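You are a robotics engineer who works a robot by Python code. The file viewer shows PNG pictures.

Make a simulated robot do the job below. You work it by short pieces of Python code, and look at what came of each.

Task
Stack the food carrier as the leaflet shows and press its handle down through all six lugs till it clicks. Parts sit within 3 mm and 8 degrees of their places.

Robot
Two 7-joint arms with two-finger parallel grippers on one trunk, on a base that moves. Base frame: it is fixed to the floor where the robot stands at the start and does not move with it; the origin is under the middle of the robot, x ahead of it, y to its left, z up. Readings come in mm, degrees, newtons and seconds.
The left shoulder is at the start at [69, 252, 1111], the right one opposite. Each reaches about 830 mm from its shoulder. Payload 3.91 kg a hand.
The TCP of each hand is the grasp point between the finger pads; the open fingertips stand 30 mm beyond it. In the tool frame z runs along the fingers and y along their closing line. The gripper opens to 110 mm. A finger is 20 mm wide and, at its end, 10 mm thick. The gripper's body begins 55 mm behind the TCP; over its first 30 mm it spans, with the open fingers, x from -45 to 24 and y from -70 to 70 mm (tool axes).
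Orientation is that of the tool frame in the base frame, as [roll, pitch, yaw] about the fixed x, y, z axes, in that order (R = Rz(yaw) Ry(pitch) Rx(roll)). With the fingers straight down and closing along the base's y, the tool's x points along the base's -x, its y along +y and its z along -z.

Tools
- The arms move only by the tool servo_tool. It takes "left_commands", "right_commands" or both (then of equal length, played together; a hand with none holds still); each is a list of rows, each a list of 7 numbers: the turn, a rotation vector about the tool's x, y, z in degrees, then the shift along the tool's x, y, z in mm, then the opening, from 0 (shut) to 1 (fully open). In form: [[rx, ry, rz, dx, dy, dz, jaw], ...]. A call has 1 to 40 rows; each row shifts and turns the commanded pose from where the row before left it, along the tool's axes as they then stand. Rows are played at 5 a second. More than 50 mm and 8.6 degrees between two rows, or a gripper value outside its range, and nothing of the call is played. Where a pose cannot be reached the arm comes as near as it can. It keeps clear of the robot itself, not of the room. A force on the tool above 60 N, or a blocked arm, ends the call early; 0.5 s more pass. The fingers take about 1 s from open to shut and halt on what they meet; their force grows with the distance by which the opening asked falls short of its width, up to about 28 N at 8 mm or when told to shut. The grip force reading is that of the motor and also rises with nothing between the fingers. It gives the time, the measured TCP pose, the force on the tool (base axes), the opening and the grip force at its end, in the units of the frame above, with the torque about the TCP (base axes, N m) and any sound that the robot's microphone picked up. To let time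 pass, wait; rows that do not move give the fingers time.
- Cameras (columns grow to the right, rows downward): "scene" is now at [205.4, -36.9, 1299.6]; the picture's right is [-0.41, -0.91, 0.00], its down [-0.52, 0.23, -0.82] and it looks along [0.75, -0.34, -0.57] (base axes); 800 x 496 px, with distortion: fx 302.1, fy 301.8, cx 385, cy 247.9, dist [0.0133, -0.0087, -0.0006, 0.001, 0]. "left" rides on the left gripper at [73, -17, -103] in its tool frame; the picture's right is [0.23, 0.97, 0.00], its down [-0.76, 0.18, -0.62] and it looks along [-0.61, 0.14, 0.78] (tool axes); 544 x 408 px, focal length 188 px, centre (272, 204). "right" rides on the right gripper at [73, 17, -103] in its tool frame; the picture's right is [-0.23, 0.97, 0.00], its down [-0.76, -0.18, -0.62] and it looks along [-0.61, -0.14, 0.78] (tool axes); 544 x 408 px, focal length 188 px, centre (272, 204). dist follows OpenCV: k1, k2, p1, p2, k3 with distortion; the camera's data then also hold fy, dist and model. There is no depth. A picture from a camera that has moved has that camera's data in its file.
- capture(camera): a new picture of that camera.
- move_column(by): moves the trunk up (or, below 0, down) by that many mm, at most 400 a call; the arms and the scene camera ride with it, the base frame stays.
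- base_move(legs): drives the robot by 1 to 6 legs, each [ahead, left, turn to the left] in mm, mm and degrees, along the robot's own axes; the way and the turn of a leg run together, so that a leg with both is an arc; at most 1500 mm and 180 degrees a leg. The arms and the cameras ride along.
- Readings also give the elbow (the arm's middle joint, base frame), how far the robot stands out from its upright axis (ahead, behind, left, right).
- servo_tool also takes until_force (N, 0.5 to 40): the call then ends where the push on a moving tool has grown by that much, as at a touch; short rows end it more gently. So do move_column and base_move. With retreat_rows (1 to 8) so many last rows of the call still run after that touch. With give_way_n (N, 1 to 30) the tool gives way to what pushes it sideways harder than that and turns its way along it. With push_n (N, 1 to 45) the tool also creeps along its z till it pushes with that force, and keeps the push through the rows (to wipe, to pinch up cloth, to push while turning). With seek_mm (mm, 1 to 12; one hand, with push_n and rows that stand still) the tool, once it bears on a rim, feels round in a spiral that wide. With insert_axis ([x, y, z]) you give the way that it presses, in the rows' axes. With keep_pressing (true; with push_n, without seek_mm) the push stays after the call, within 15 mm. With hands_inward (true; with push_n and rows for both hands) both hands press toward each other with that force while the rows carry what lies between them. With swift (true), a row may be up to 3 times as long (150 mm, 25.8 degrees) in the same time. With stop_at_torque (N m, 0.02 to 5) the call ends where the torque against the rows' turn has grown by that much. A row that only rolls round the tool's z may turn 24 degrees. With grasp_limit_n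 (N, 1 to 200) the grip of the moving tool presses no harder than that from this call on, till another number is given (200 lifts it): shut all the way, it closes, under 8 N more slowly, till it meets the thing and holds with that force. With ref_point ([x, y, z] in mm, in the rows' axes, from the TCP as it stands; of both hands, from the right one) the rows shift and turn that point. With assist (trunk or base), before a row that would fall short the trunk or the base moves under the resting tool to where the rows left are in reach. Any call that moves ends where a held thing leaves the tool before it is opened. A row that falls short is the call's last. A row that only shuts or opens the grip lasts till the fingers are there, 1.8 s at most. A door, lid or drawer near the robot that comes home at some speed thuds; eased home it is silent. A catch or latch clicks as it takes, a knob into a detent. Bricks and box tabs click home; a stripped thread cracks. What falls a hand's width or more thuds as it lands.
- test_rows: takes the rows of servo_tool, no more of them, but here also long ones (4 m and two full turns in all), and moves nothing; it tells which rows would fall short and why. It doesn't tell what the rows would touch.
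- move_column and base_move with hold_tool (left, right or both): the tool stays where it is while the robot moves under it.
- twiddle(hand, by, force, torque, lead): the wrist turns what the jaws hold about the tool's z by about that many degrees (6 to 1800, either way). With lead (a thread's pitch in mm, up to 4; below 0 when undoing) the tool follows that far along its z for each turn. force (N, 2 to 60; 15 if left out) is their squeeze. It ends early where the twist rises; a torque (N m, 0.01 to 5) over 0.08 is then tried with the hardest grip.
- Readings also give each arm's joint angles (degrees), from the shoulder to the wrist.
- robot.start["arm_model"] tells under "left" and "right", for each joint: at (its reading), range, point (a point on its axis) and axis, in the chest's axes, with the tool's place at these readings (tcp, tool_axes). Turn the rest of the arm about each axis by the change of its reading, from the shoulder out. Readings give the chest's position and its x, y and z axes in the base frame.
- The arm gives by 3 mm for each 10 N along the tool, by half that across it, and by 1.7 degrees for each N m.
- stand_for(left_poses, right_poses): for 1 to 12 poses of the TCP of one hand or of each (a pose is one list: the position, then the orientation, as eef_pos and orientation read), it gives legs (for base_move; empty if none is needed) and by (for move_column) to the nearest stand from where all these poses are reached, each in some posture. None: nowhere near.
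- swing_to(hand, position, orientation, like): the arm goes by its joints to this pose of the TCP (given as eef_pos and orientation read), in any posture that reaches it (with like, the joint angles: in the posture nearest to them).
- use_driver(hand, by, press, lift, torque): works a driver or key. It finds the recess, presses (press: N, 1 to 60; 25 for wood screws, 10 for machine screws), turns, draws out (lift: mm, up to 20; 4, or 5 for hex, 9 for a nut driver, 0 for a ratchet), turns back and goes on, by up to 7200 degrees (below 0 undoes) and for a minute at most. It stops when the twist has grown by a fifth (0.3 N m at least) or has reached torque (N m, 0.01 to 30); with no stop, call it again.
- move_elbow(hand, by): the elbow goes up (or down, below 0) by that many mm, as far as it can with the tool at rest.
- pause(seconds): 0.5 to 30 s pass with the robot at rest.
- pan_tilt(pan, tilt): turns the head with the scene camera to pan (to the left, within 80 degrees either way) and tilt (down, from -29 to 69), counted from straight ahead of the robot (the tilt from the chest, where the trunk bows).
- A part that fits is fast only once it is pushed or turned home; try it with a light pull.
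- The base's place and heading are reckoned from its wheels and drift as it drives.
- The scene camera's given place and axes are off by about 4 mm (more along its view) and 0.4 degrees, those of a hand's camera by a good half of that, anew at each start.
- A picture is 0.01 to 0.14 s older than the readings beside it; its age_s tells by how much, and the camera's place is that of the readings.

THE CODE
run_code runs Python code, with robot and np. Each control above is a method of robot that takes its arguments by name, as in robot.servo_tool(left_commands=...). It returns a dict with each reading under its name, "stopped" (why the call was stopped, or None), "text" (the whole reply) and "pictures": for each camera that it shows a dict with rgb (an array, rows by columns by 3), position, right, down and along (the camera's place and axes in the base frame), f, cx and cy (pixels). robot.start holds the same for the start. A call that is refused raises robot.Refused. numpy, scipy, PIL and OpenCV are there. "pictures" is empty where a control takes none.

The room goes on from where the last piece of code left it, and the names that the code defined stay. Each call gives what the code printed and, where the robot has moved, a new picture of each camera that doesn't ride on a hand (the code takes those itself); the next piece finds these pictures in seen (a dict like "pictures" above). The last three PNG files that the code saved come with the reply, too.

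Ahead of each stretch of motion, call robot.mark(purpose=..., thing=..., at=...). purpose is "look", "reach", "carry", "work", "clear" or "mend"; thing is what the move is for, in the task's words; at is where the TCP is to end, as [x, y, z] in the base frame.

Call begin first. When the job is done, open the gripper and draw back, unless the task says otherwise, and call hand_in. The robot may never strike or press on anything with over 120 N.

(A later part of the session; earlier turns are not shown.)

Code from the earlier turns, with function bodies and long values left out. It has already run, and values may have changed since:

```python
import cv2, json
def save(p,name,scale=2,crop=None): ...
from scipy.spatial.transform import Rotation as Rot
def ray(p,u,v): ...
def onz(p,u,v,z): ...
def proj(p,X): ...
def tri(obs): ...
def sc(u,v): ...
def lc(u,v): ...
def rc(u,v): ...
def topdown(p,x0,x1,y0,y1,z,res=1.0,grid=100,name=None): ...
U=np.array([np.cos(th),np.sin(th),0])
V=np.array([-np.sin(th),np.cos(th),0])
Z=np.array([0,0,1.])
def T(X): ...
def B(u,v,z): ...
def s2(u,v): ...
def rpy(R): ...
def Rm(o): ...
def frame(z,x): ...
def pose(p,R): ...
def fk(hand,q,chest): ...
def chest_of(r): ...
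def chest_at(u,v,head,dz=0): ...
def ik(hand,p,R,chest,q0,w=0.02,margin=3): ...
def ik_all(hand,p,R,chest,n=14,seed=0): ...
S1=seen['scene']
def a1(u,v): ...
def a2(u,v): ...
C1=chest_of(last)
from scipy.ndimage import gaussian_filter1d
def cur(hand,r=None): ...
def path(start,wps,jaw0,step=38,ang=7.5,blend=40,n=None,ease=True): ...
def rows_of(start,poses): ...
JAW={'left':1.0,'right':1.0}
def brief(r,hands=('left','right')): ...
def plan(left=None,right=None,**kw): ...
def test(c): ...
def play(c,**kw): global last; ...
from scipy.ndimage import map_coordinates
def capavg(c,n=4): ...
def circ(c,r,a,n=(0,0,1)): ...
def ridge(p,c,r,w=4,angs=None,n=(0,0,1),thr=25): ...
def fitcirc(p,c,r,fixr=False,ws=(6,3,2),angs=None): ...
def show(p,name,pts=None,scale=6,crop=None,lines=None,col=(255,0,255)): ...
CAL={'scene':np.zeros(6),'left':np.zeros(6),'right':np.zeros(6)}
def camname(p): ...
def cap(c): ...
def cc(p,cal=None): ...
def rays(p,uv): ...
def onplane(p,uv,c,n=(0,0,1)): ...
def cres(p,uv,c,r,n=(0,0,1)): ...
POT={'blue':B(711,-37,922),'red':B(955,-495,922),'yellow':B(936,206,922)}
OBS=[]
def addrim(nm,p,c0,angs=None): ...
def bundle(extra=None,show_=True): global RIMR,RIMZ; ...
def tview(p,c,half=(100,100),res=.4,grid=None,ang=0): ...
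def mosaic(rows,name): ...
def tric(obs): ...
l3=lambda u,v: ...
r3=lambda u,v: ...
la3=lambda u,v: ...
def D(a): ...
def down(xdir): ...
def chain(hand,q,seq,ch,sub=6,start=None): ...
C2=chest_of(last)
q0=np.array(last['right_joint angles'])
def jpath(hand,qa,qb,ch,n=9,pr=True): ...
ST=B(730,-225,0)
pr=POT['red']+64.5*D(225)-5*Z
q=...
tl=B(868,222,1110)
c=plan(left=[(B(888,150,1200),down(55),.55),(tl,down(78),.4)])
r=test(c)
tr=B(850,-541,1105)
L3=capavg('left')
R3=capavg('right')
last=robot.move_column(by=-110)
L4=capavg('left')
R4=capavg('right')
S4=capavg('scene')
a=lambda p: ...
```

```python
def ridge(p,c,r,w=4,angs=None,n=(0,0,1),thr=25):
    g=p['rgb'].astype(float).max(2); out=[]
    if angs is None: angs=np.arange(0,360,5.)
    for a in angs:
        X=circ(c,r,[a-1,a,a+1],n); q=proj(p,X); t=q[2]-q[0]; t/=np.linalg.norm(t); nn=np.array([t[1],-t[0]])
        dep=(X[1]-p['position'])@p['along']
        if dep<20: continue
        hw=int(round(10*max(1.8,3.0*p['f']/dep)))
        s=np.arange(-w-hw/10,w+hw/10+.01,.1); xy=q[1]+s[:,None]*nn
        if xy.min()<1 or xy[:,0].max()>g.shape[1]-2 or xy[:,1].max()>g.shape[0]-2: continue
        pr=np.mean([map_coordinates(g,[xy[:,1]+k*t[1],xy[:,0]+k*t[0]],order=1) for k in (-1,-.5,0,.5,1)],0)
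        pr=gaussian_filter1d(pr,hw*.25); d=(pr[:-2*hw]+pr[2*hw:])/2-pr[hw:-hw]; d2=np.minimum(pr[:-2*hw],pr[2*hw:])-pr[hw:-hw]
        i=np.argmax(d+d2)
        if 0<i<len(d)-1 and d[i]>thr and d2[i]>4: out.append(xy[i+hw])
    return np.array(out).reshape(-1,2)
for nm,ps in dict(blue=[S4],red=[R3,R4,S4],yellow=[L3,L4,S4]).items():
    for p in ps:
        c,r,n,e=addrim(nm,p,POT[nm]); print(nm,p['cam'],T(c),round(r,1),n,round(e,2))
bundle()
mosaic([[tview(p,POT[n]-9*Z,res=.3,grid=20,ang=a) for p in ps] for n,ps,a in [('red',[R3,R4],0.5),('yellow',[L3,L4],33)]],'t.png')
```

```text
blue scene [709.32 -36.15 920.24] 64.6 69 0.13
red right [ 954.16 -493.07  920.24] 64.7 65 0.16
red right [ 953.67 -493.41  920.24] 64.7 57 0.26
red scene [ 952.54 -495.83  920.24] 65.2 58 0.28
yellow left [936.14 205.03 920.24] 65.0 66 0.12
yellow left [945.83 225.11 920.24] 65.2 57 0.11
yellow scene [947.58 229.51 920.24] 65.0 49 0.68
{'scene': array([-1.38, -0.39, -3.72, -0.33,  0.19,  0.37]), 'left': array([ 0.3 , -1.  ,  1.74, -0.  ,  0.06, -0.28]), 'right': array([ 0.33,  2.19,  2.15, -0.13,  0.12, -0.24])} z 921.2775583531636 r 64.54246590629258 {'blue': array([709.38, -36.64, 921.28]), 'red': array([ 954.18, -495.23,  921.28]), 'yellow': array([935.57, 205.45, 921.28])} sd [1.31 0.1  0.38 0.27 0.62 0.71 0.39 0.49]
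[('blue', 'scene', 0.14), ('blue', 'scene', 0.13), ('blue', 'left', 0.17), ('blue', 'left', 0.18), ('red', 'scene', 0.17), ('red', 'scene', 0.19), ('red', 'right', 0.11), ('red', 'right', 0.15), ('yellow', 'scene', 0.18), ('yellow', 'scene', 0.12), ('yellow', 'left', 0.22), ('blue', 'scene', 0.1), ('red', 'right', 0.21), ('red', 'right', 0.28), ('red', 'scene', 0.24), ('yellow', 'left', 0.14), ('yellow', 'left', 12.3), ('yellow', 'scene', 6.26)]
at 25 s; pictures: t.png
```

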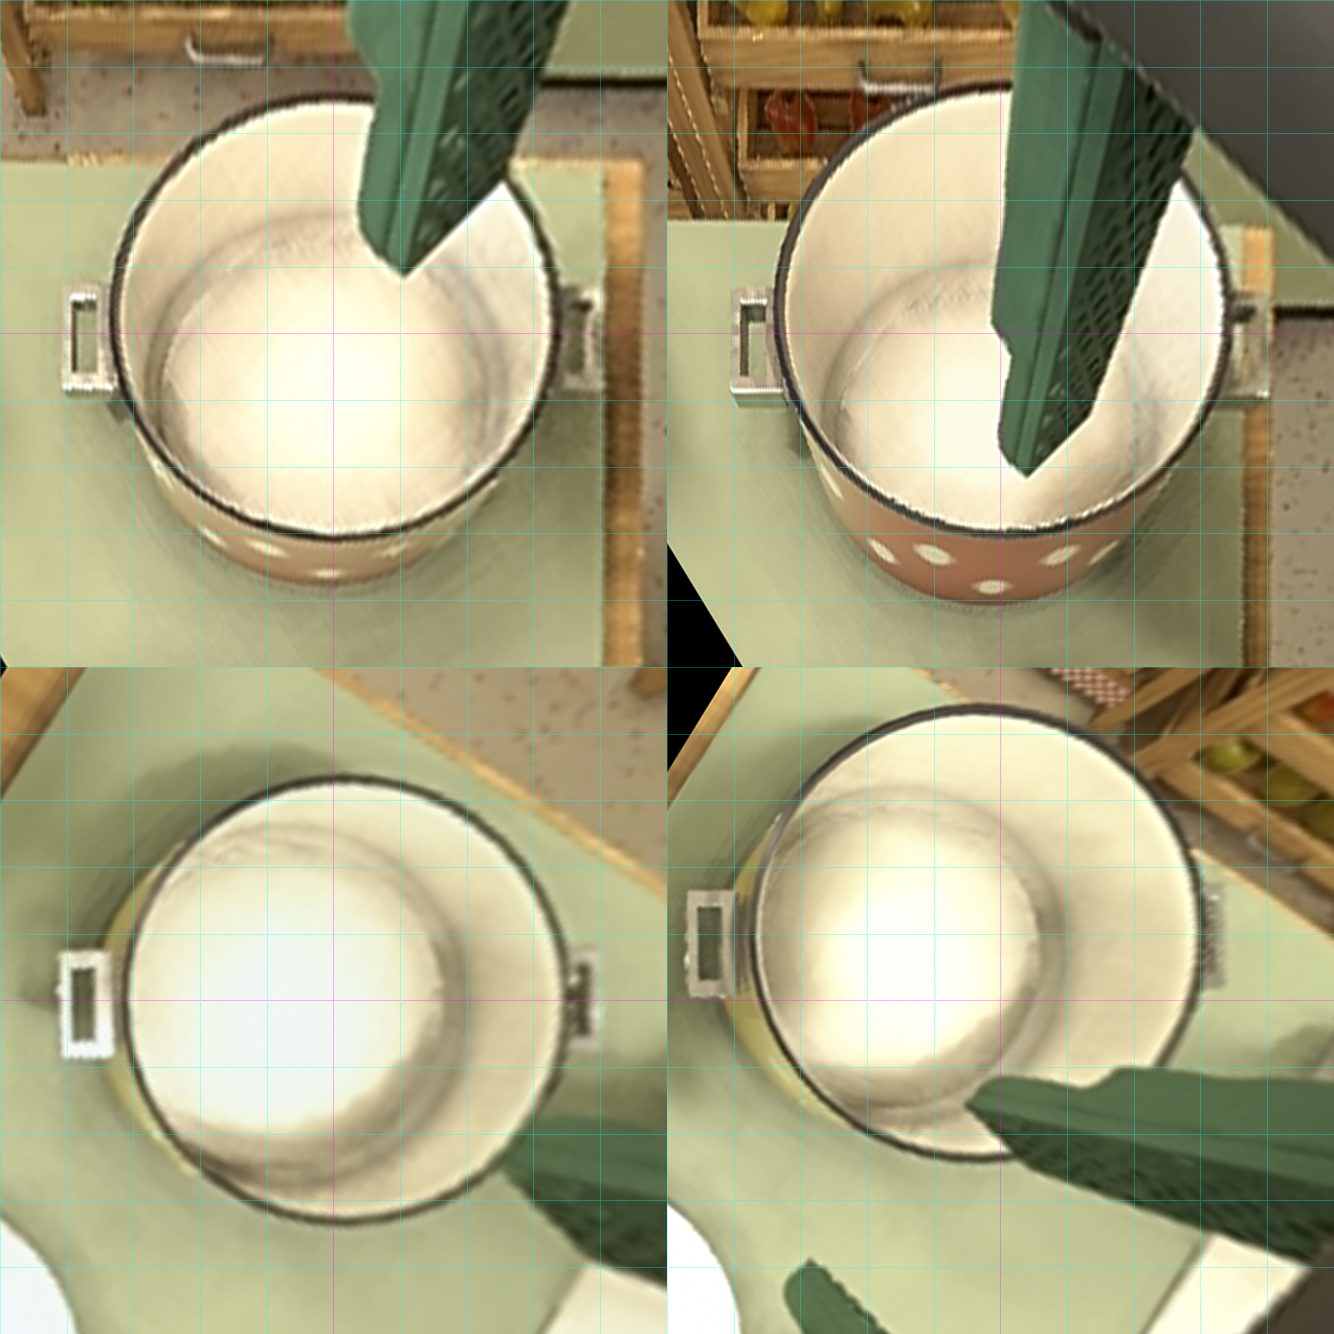

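```python
print(last['text'])
OBS[-1]=('yellow2',)+OBS[-1][1:];OBS[-2]=('yellow2',)+OBS[-2][1:]
POT['yellow2']=B(946,225,921)
bundle()
mosaic([[tview(p,B(810,-120,860),(250,480),.8) ] for p in (S1,S4)],'t.png')
L5=cap('left'); print(T(fitcirc(cc(L5),POT['yellow2'],64.5)[0]))
```

```text
time: 25.2
left_eef_pos: [895.2, -11.3, 998.8]
left_orientation: [179.9, 0.2, 62.9]
left_force: [0.7, 0.4, -0.2]
left_torque: [-0.04, -0.01, 0.02]
left_grip_width: 43.7
left_grasp_force: 0.0
left_joint angles: [125.8, 48.1, -87.7, 81.1, -86.4, 98.0, 109.1]
left_elbow: [663.0, 186.3, 1143.4]
right_eef_pos: [679.6, -743.3, 994.7]
right_orientation: [-179.8, 0.0, 119.8]
right_force: [-0.1, 0.6, -0.4]
right_torque: [-0.03, 0.01, 0.02]
right_grip_width: 110.2
right_grasp_force: 0.0
right_joint angles: [98.5, 55.7, -46.7, 87.9, 76.4, -115.4, 72.1]
right_elbow: [402.1, -773.6, 1061.1]
trunk travel left (down, up): [-375.0, 139.0]
robot x, y, heading: [250.5, -209.9, -12.7]
stands out: [642.0, 299.0, 547.0, 591.0]
chest position: [303.2, -221.2, 1122.8]
chest axes: [[0.8544, -0.1947, -0.4817], [0.2222, 0.975, 0.0], [0.4696, -0.107, 0.8763]]
head pan, tilt: [0.0, 48.1]
stops so far: 1
{'scene': array([-1.42, -0.44, -3.58, -0.34,  0.2 ,  0.36]), 'left': array([ 0.05, -1.26,  1.3 , -0.06,  0.09, -0.27]), 'right': array([ 0.31,  2.15,  2.  , -0.13,  0.13, -0.25])} z 921.416891430617 r 64.54046174414857 {'blue': array([709.34, -36.69, 921.42]), 'red': array([ 954.11, -495.11,  921.42]), 'yellow': array([935.55, 205.45, 921.42]), 'yellow2': array([944.63, 226.07, 921.42])} sd [1.29 0.1  0.37 0.27 0.62 0.71 0.37 0.48 0.48 0.58]
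[('blue', 'scene', 0.16), ('blue', 'scene', 0.13), ('blue', 'left', 0.17), ('blue', 'left', 0.18), ('red', 'scene', 0.17), ('red', 'scene', 0.19), ('red', 'right', 0.12), ('red', 'right', 0.15), ('yellow', 'scene', 0.16), ('yellow', 'scene', 0.16), ('yellow', 'left', 0.23), ('blue', 'scene', 0.1), ('red', 'right', 0.22), ('red', 'right', 0.28), ('red', 'scene', 0.22), ('yellow', 'left', 0.1), ('yellow2', 'left', 0.11), ('yellow2', 'scene', 0.49)]
[944.67 225.97 921.42]
at 25 s; pictures: t.png
```

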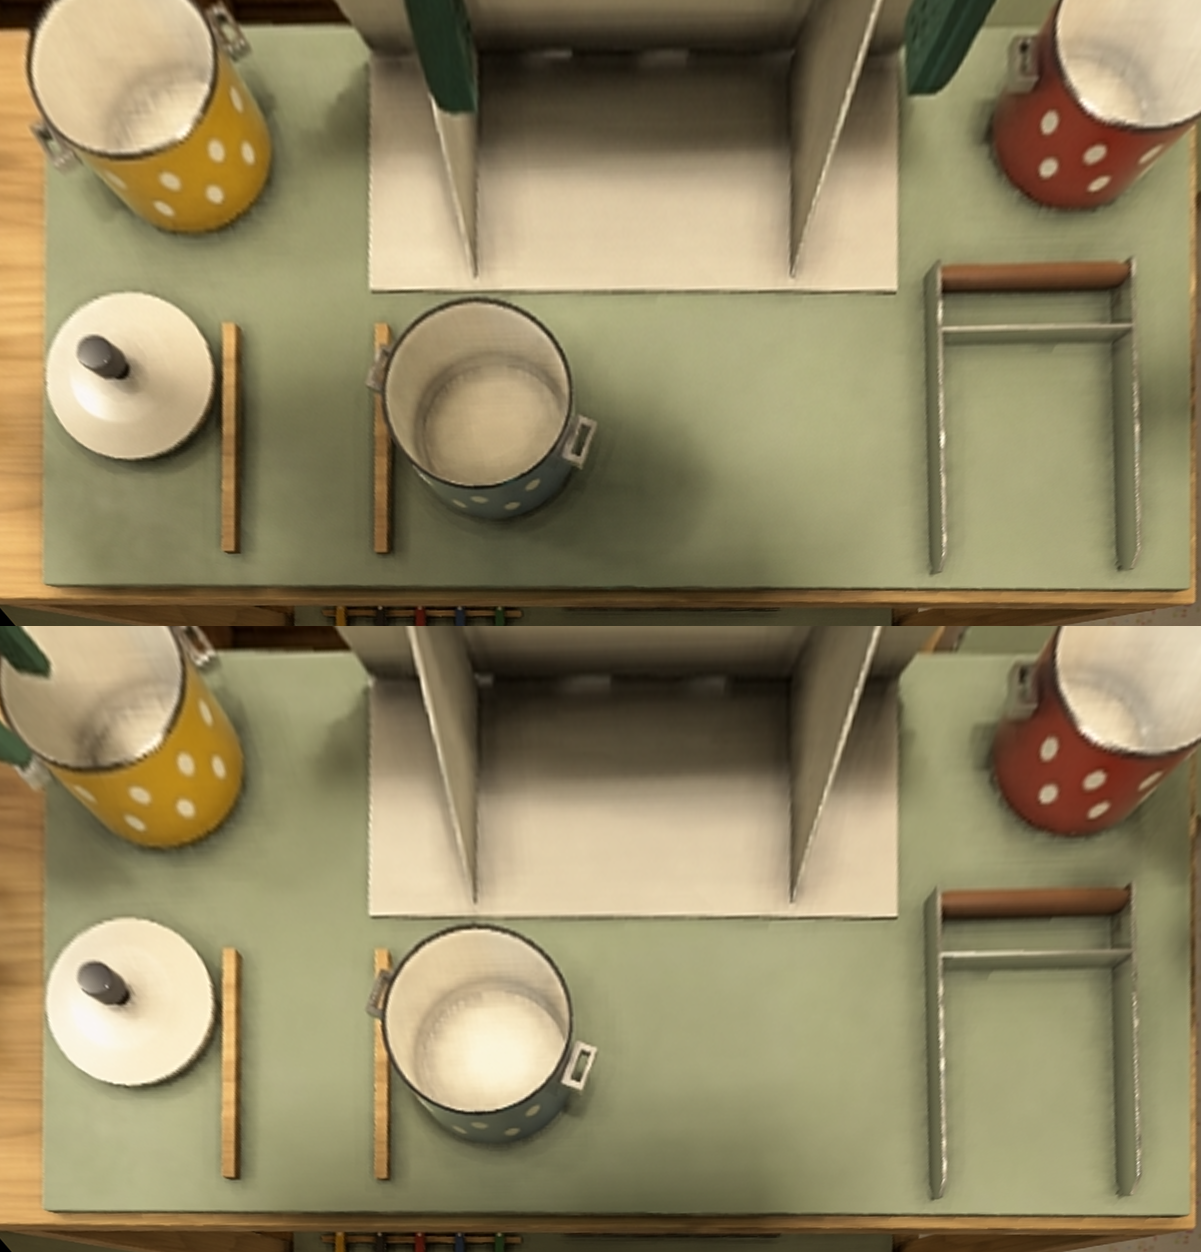

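```python
pr=POT['red']*[1,1,0]+64.5*D(225)
robot.mark(purpose='reach',thing='red pot',at=(pr+917*Z).tolist())
c=plan(right=[(pr+968*Z,down(135),.36)],n=6); r=test(c); assert 'every row' in r['text']
play(c)
R5=capavg('right'); c_,r_,n_,e_=fitcirc(cc(R5),POT['red'],64.5); print(T(c_),r_,n_,e_,T(pr))
save(R5,'r.png',2,(0,0,544,300))
```

```text
6 rows: every row is in reach
right uvz [ 910.  -539.   969.1] xyz [739.5, -756.2, 969.1] [-179.8, 0.1, 120.2] F [0.0, -0.7, -0.8] M [0.01, 0.03, 0.01] w 39.2 0.0 q [ 107.   49.  -61.   71.   76. -107.   65.] elb [ 620. -615. 1078.]
t 26.8 stopped None | right joints allow a turn about the tool's z of: [110.0, -230.0] / stops so far: 1
[ 954.63 -496.51  921.42] 64.8423541196409 64 0.13292382029879946 [ 908.5  -540.72    0.  ]
at 27 s; pictures: scene, r.png
```

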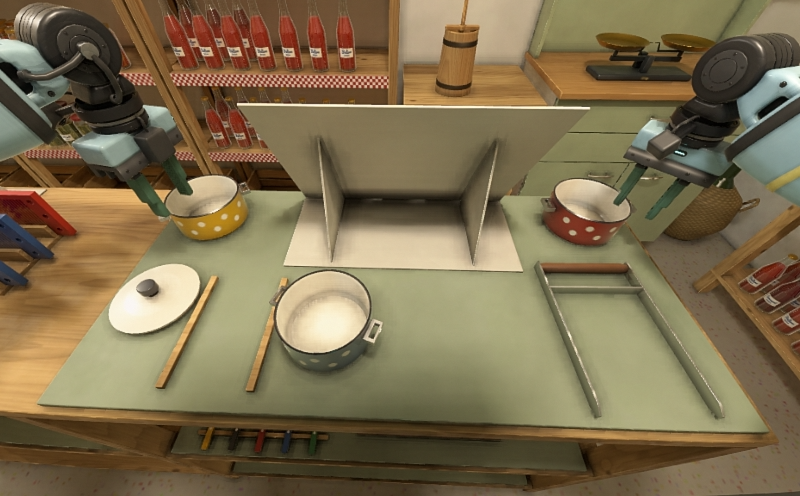

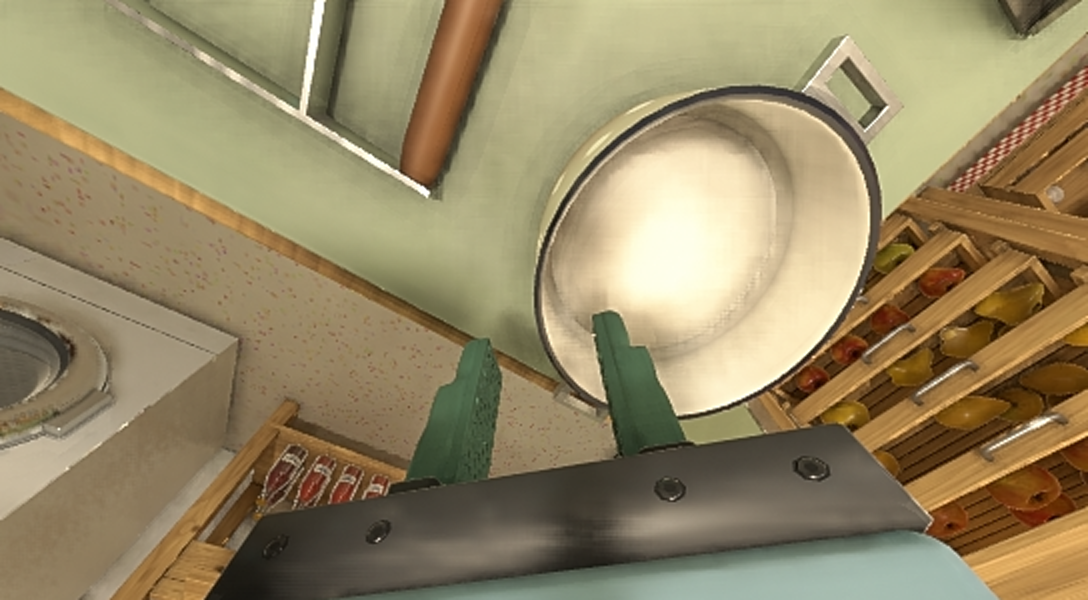

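```python
pr=c_*[1,1,0]+64.3*D(225)
robot.mark(purpose='reach',thing='red pot',at=(pr+917*Z).tolist())
c=plan(right=[(pr+917*Z,down(135),.3)],n=4)
c['right_commands']+= [[0,0,0,0,0,0,0.0]]
play(c)
R6=capavg('right'); save(R6,'r.png',2,(0,0,544,300))
print(T(fitcirc(cc(R6),c_,64.5)[0]))
```

```text
right uvz [ 909.2 -542.3  916.5] xyz [737.9, -759.1, 916.5] [179.8, -0.2, 120.3] F [0.0, 0.1, 0.3] M [-0.06, 0.14, -0.06] w 3.3 27.8 q [ 102.   50.  -61.   72.   74. -101.   64.] elb [ 614. -619. 1057.]
t 28.5 stopped None | right joints allow a turn about the tool's z of: [110.0, -230.0] / stops so far: 1
[ 955.4  -499.72  921.42]
at 29 s; pictures: scene, r.png
```

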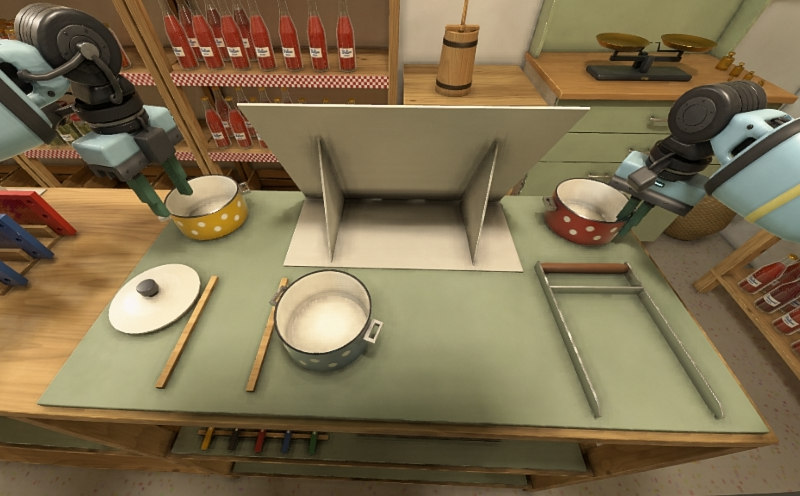

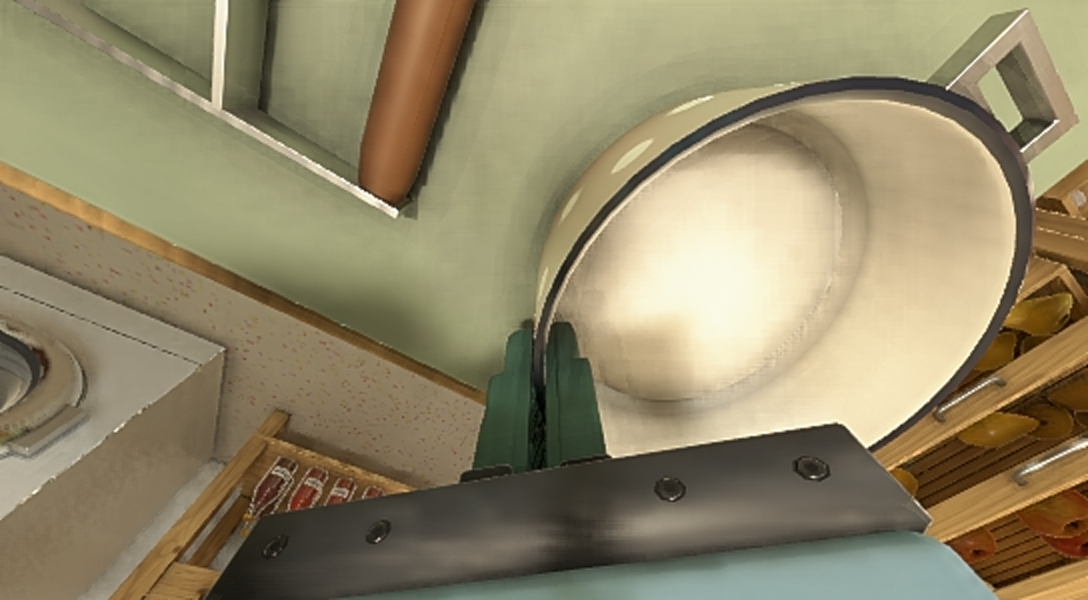

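```python
p0,R0=cur('right'); cred=B(955.4,-499.7,0); off=(p0-cred)*[1,1,0]
ST=B(730,-225,0)
Rp=down(135)
robot.mark(purpose='carry',thing='red pot',at=(ST+off+917*Z).tolist())
c=plan(right=[(p0+55*Z-10*U,Rp,0),(B(745,-470,972)+off,Rp,0),(ST+off+965*Z,Rp,0),(ST+off+925*Z,Rp,0)],blend=70,step=34); r=test(c); assert 'every row' in r['text']
play(c)
R7=capavg('right'); save(R7,'r.png',2,(0,0,544,300))
```

```text
18 rows: every row is in reach
right uvz [ 681.9 -267.1  924.5] xyz [589.5, -434.5, 924.5] [179.8, 0.2, 119.7] F [0.1, 0.5, -1.7] M [-0.07, 0.11, -0.02] w 3.2 28.3 q [ 108.   40.  -77.  129.   87. -100.  135.] elb [ 654. -571. 1064.]
t 32.7 stopped None | right joints allow a turn about the tool's z of: [30.0, -300.0] / stops so far: 1
at 33 s; pictures: scene, r.png
```

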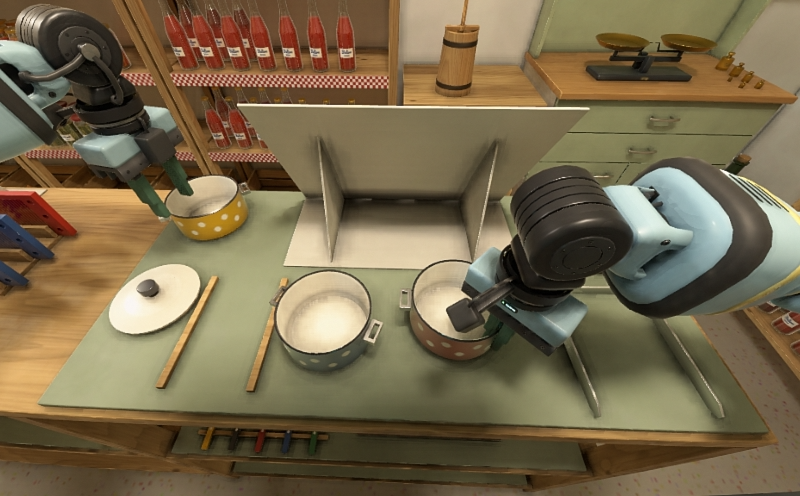

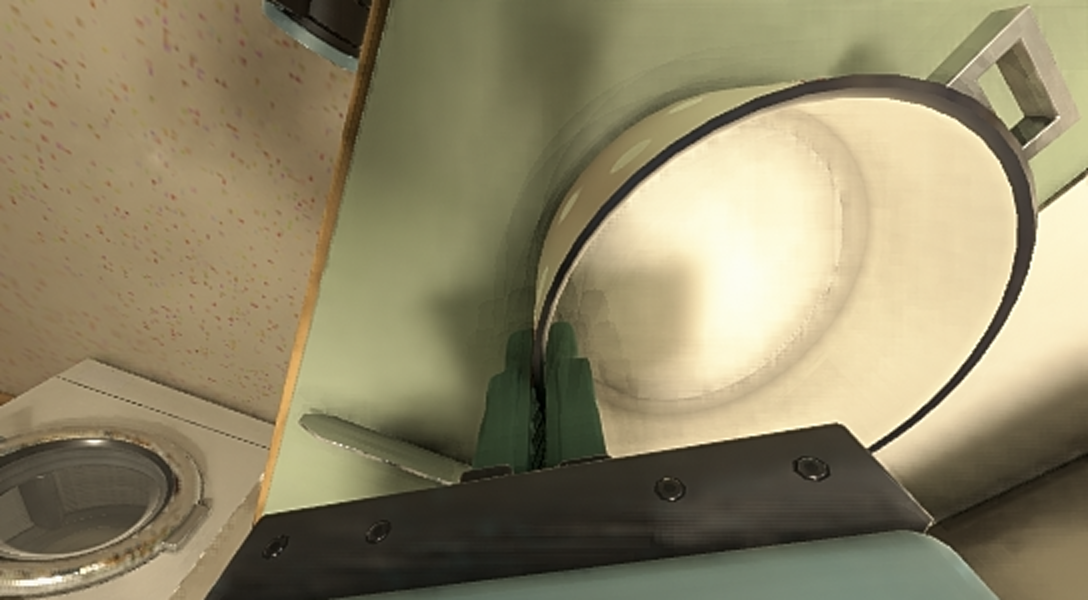

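```python
S5=capavg('scene')
zr=RIMZ+8
c7,r7,n7,e7=fitcirc(cc(R7),B(728,-225,zr),64.5);print(T(c7),r7,n7,e7)
cs,rs,n7,e7=fitcirc(cc(S5),B(728,-225,zr),64.5,fixr=True,angs=np.arange(-10,200,5.));print(T(cs),rs,n7,e7)
rows=[]
for dz in (8,10,12):
    rows.append([tview(p,c+75*D(a)-dz*Z,(24,16),.1,grid=5,ang=a-90) for p,c,a in [(R5,c_,90),(R7,c7,90),(S5,cs,90),(L4,POT['yellow2'],123)]])
mosaic(rows,'t.png')
```

```text
[ 731.5  -224.5   929.42] 65.36524947567743 41 0.11464515635641703
[ 727.95 -222.41  929.42] 64.5 42 0.22509031208024766
at 33 s; pictures: t.png
```

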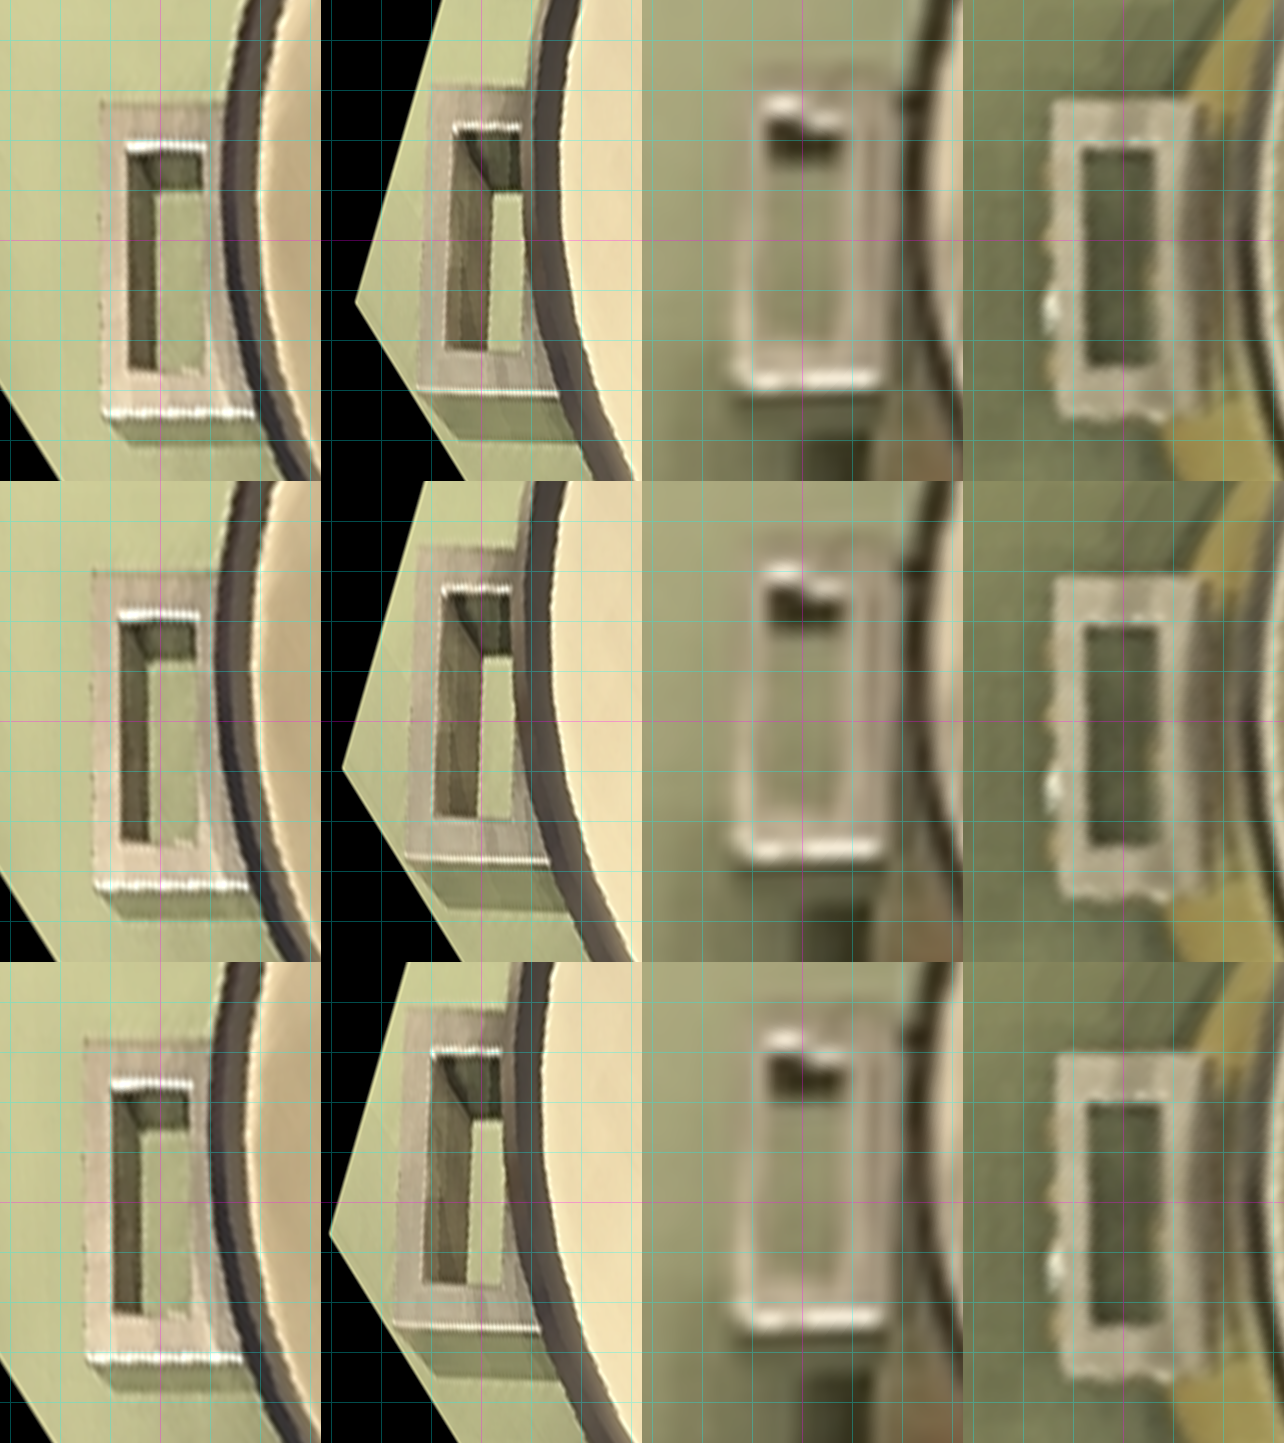

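```python
HELD=[dict(hand='right',pose=cur('right'),pics=[R7,S5],c=c7)]
p0,R0=cur('right')
robot.mark(purpose='carry',thing='red pot',at=(p0-8*Z).tolist())
c=plan(right=[(p0-10.5*Z,down(135),0)],n=4,ease=False)
play(c,until_force=3)
```

```text
right uvz [ 684.7 -266.1  916.6] xyz [592.5, -434.2, 916.6] [179.8, 0.2, 119.7] F [0.9, 0.1, -2.5] M [-0.09, 0.16, -0.02] w 3.2 28.1 q [107.  40. -78. 129.  85. -99. 135.] elb [ 652. -572. 1058.]
t 34.2 stopped stopped in row 4 (right hand): the force on the tool changed by as much as was asked; the commanded pose now lies on the row's line, as far along as the tool got | right joints allow a turn about the tool's z of: [40.0, -300.0] / stops so far: 1 / stopped in row 4 (right hand): the force on the tool changed by as much as was asked; the commanded pose now lies on the row's line, as far along as the tool got
at 34 s; pictures: scene
```

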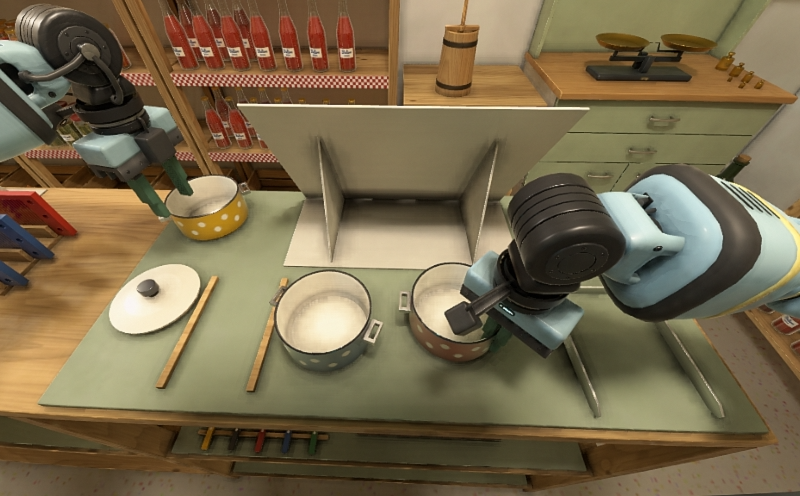

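```python
p0,R0=cur('right')
robot.mark(purpose='clear',thing='red pot',at=B(770,-487,1010).tolist())
play({'right_commands':[[0,0,0,0,0,0,.25]]})
R8=capavg('right')
py=POT['yellow2']*[1,1,0]+64.5*D(169)
c=plan(right=[(p0+65*Z,R0,.25),(B(715,-370,1010),down(195),.25),(B(770,-487,1010),down(271),.25)],blend=30)
n=len(c['right_commands']); cl=plan(left=[(py+968*Z,down(79),.36)],n=5)['left_commands']
c['left_commands']=[[0,0,0,0,0,0,JAW['left']]]*(n-5)+cl
r=test(c); assert 'every row' in r['text']
play(c)
L6=capavg('left');S6=capavg('scene');R9=capavg('right')
cy_,r_,n_,e_=fitcirc(cc(L6),POT['yellow2'],64.5); print('yellow',T(cy_),r_,n_,e_)
for p in (R8,S6): cr_,r_,n_,e_=fitcirc(cc(p),B(730,-222,RIMZ),64.5); print('red',T(cr_),r_,n_,e_)
mosaic([[a(L6),a(R9)]],'t.png') if callable(a) else mosaic([[cv2.resize(p['rgb'][:300],None,fx=1.5,fy=1.5,interpolation=cv2.INTER_CUBIC) for p in (L6,R9)]],'t.png')
```

```text
right uvz [ 684.8 -266.   916.7] xyz [592.6, -434.2, 916.7] [179.8, 0.2, 119.7] F [-0.1, -0.9, -0.4] M [0.0, -0.02, 0.0] w 27.2 0.0 q [107.  40. -78. 129.  85. -99. 135.] elb [ 652. -571. 1058.]
t 34.7 stopped None | right joints allow a turn about the tool's z of: [40.0, -300.0] / stops so far: 1
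22 rows: every row is in reach
right uvz [ 771.3 -486.9 1010. ] xyz [619.0, -669.9, 1010.0] [179.6, 0.1, -103.5] F [-0.3, 0.3, -0.7] M [-0.01, 0.0, 0.02] w 27.2 0.2 q [ 115.   67.  -70.  110.   95. -106.  -46.] elb [ 541. -673. 1113.]
left uvz [880.7 238.6 968.8] xyz [912.4, 2.5, 968.8] [179.9, 0.3, 63.7] F [-0.2, 0.3, 1.0] M [-0.02, 0.0, -0.04] w 40.8 0.2 q [123.  48. -88.  77. -88.  95. 106.] elb [ 595.  352. 1128.]
t 39.6 stopped None | left joints allow a turn about the tool's z of: [270.0, -60.0] / right joints allow a turn about the tool's z of: [210.0, -120.0] / stops so far: 1
yellow [948.57 232.37 921.42] 65.40866117341233 54 0.2057122402835816
red [ 732.53 -223.37  921.42] 65.69611551190992 50 0.09362766258387722
red [ 729.71 -222.65  921.42] 64.66961488819727 72 0.12400584345404297
at 40 s; pictures: scene, t.png
```

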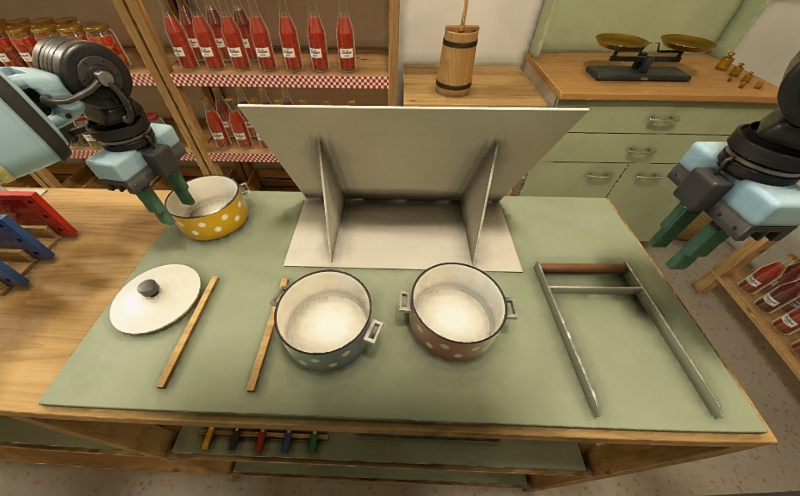

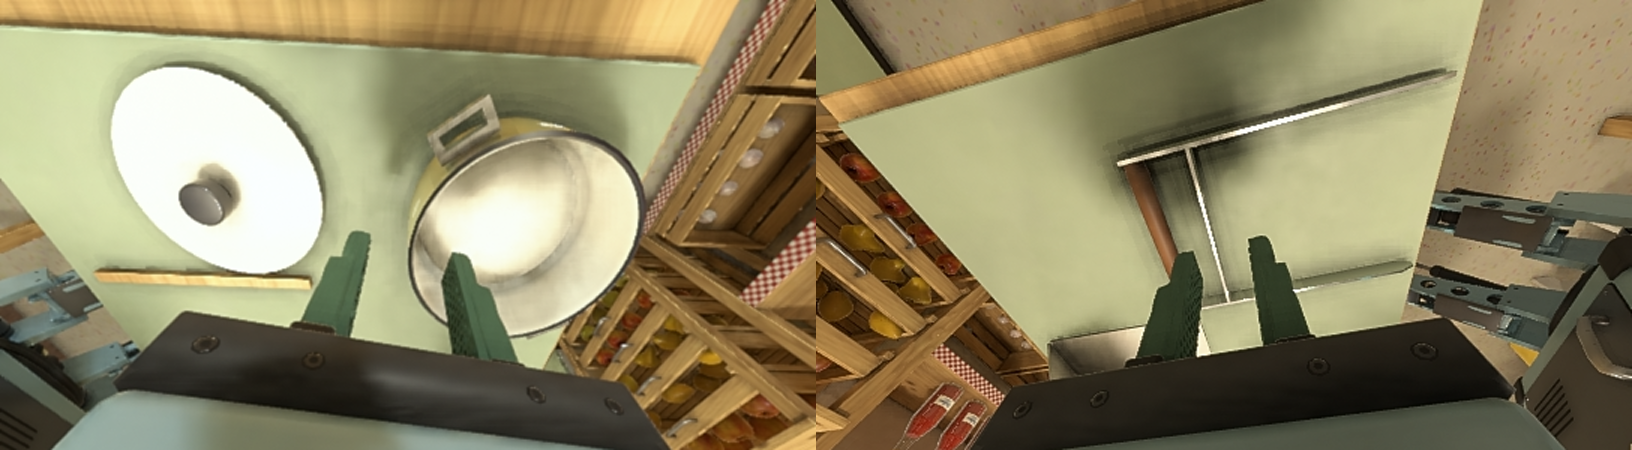

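```python
OBS[:]=[o for o in OBS if o[0]!='yellow2']
POT['red2']=B(730,-222.6,RIMZ); POT['yellow3']=cy_.copy()
for nm,ps in dict(red=[R5],red2=[R8,S6],yellow3=[L6,S6],blue=[S6]).items():
    for p in ps:
        c,r,n,e=addrim(nm,p,POT[nm]); print(nm,p['cam'],T(c),round(r,1),n,round(e,2))
# held pot: its wall lies in the middle between the pads
h=HELD[0]; h['uv']=ridge(cc(R7),c7,r7,1.5); h['dz']=RIMZ-916.5
def held_res(cal,z,r,pc):
    out=[]
    for h in HELD:
        p,R=h['pose']; X=onplane(cc(h['pics'][0],cal),h['uv'],np.r_[0,0,p[2]+z-h['gz']])
        A=np.c_[2*X[:,:2],np.ones(len(X))]; s=np.linalg.lstsq(A,(X[:,:2]**2).sum(1),rcond=None)[0]; rr=np.sqrt(s[2]+s[:2]@s[:2])
        out+=[(rr-r)/.25,(np.linalg.norm(s[:2]-p[:2])-(rr-.4))/.4]
    return np.array(out)
h['gz']=916.5
print(held_res(CAL,RIMZ,RIMR,POT))
bundle(held_res)
print(held_res(CAL,RIMZ,RIMR,POT))
```

```text
red right [ 954.63 -496.51  921.42] 64.8 64 0.13
red2 right [ 732.52 -223.37  921.42] 65.7 50 0.1
red2 scene [ 729.72 -222.65  921.42] 64.7 72 0.12
yellow3 left [948.58 232.36 921.42] 65.4 54 0.22
yellow3 scene [948.45 234.81 921.42] 64.6 49 0.66
blue scene [709.92 -36.56 921.42] 64.7 70 0.13
[3.33 1.14]
{'scene': array([-1.95, -1.6 , -3.82, -0.36,  0.27,  0.47]), 'left': array([ 1.08, -0.27,  1.91, -0.04, -0.04, -0.24]), 'right': array([-0.74,  0.81,  1.64, -0.21,  0.3 , -0.16])} z 923.0912602101491 r 64.39029603239608 {'blue': array([709.78, -36.66, 923.09]), 'red': array([ 952.32, -494.52,  923.09]), 'red2': array([ 729.58, -222.23,  923.09]), 'yellow': array([935.66, 204.52, 923.09]), 'yellow3': array([948.25, 232.52, 923.09])} sd [1.26 0.08 0.3  0.23 0.38 0.44 0.33 0.38 0.34 0.39 0.47 0.52]
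[('blue', 'scene', 0.17), ('blue', 'scene', 0.17), ('blue', 'left', 0.15), ('blue', 'left', 0.15), ('red', 'scene', 0.15), ('red', 'scene', 0.2), ('red', 'right', 0.25), ('red', 'right', 0.16), ('yellow', 'scene', 0.19), ('yellow', 'scene', 0.11), ('yellow', 'left', 0.24), ('blue', 'scene', 0.12), ('red', 'right', 0.41), ('red', 'right', 0.27), ('red', 'scene', 0.21), ('yellow', 'left', 0.14), ('red', 'right', 0.89), ('red2', 'right', 0.22), ('red2', 'scene', 0.11), ('yellow3', 'left', 0.15), ('yellow3', 'scene', 0.43), ('blue', 'scene', 0.19)]
[-0.66  0.35]
at 40 s; pictures: none, as the robot has not moved
```

```python
cy_=fitcirc(cc(cap('left')),POT['yellow3'],64.4)[0]; print(T(cy_))
py=cy_*[1,1,0]+64.0*D(169)
robot.mark(purpose='reach',thing='yellow pot',at=(py+917*Z).tolist())
c=plan(left=[(py+917*Z,down(79),.3)],n=4)
c['left_commands']+= [[0,0,0,0,0,0,0.0]]
play(c); GY=cur('left')
L7=capavg('left'); save(L7,'l.png',2,(0,0,544,300))
cy7,r_,n_,e_=fitcirc(cc(L7),cy_,64.4);print(T(cy7),r_,n_,e_)
mosaic([[tview(p,c+75*D(a)-9.5*Z,(24,16),.1,grid=5,ang=a-90) for p,c,a in [(L6,cy_,124),(L7,cy7,124),(S6,POT['red2'],90),(S6,POT['red2'],270),(R8,POT['red2'],90)]]],'t.png')
```

```text
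[948.48 232.09 923.09]
left uvz [886.  244.6 918. ] xyz [919.1, 7.0, 918.0] [180.0, -0.1, 64.1] F [0.0, -0.5, 0.5] M [-0.09, -0.07, -0.09] w 2.5 28.2 q [118.  47. -90.  75. -91.  90. 105.] elb [ 597.  351. 1111.]
t 41.3 stopped None | left joints allow a turn about the tool's z of: [270.0, -60.0] / stops so far: 1
[948.42 233.9  923.09] 64.18046519578938 31 0.16215388887690096
at 41 s; pictures: scene, l.png, t.png
```

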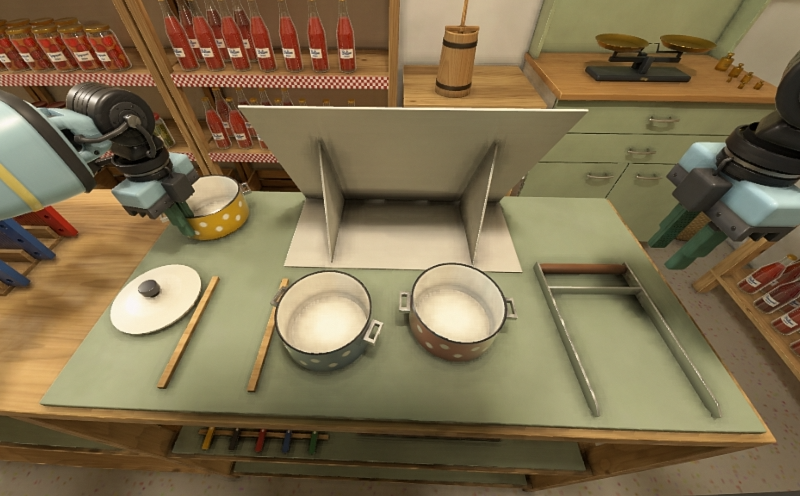

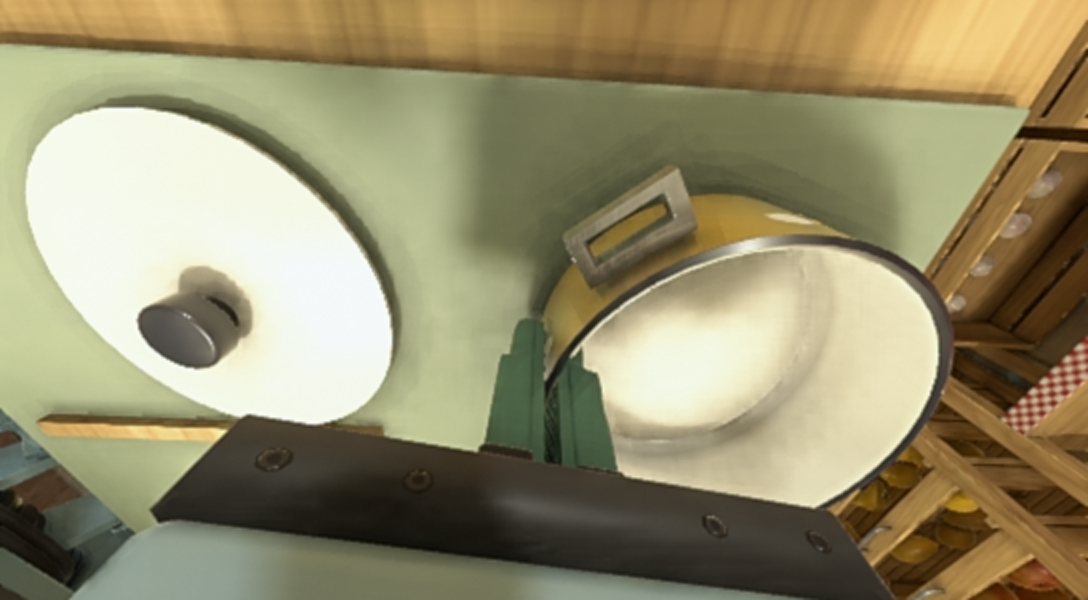

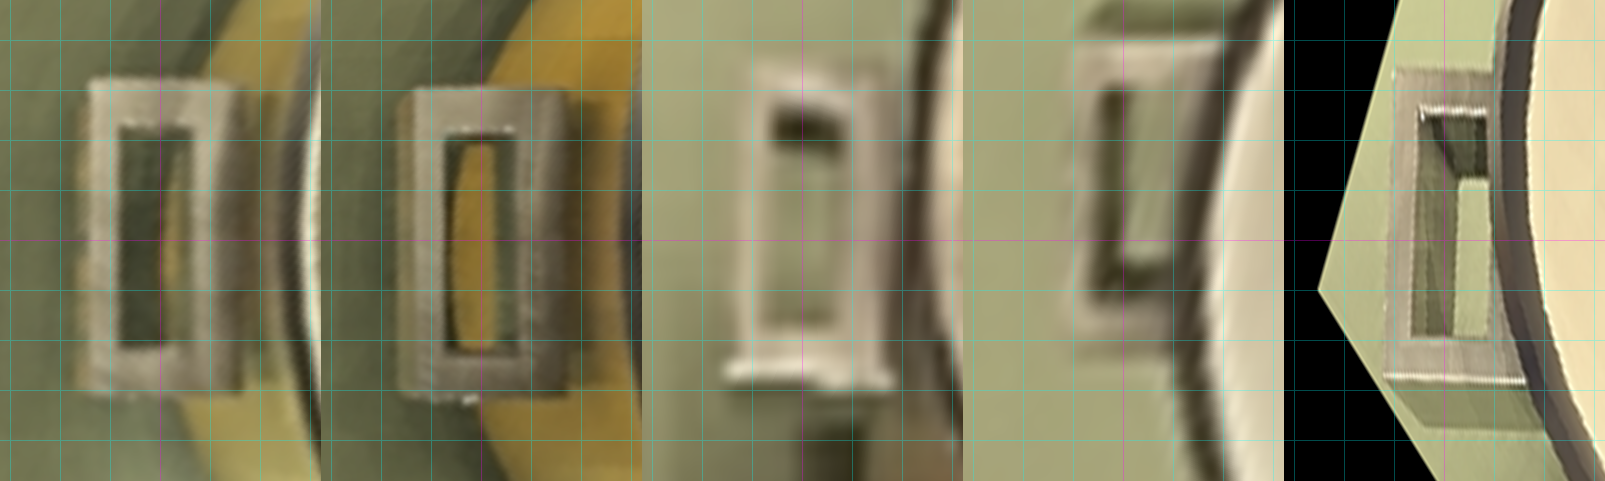

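```python
def Rz(a): return Rot.from_euler('z',a,degrees=True).as_matrix()
p0,R0=GY; offy=(p0-cy7)*[1,1,0]
def at(c,z,rot,off,R): return (np.array(c)*[1,1,0]+Rz(rot)@off+z*Z, Rz(rot)@R, 0)
cR=POT['red2']; R0=down(79.1)
w=[at(cy7-15*U,985,0,offy,R0),at(B(745,190,0),1015,-14,offy,R0),at(cR,1015,-36.4,offy,R0),at(cR,994,-36.4,offy,R0)]
robot.mark(purpose='carry',thing='yellow pot',at=(w[-1][0]-18*Z).tolist())
c=plan(left=w,blend=90,step=36); r=test(c); assert 'every row' in r['text']
play(c); print(T(w[-1][0]))
L8=capavg('left');S7=capavg('scene'); save(L8,'l.png',3,(200,0,544,280)); save(S7,'s.png',5,(330,190,560,380))
```

```text
21 rows: every row is in reach
left uvz [ 688.1 -178.6  991.3] xyz [618.4, -350.6, 991.3] [-179.6, 0.0, 27.6] F [-0.6, 1.2, -2.5] M [0.13, 0.09, -0.01] w 2.5 27.9 q [128.   5. -87. 102. -80.  92. 138.] elb [ 686.  130. 1168.]
t 45.9 stopped None | left joints allow a turn about the tool's z of: [310.0, -50.0] / stops so far: 1
[ 685.69 -176.52  994.  ]
at 46 s; pictures: scene, l.png, s.png
```

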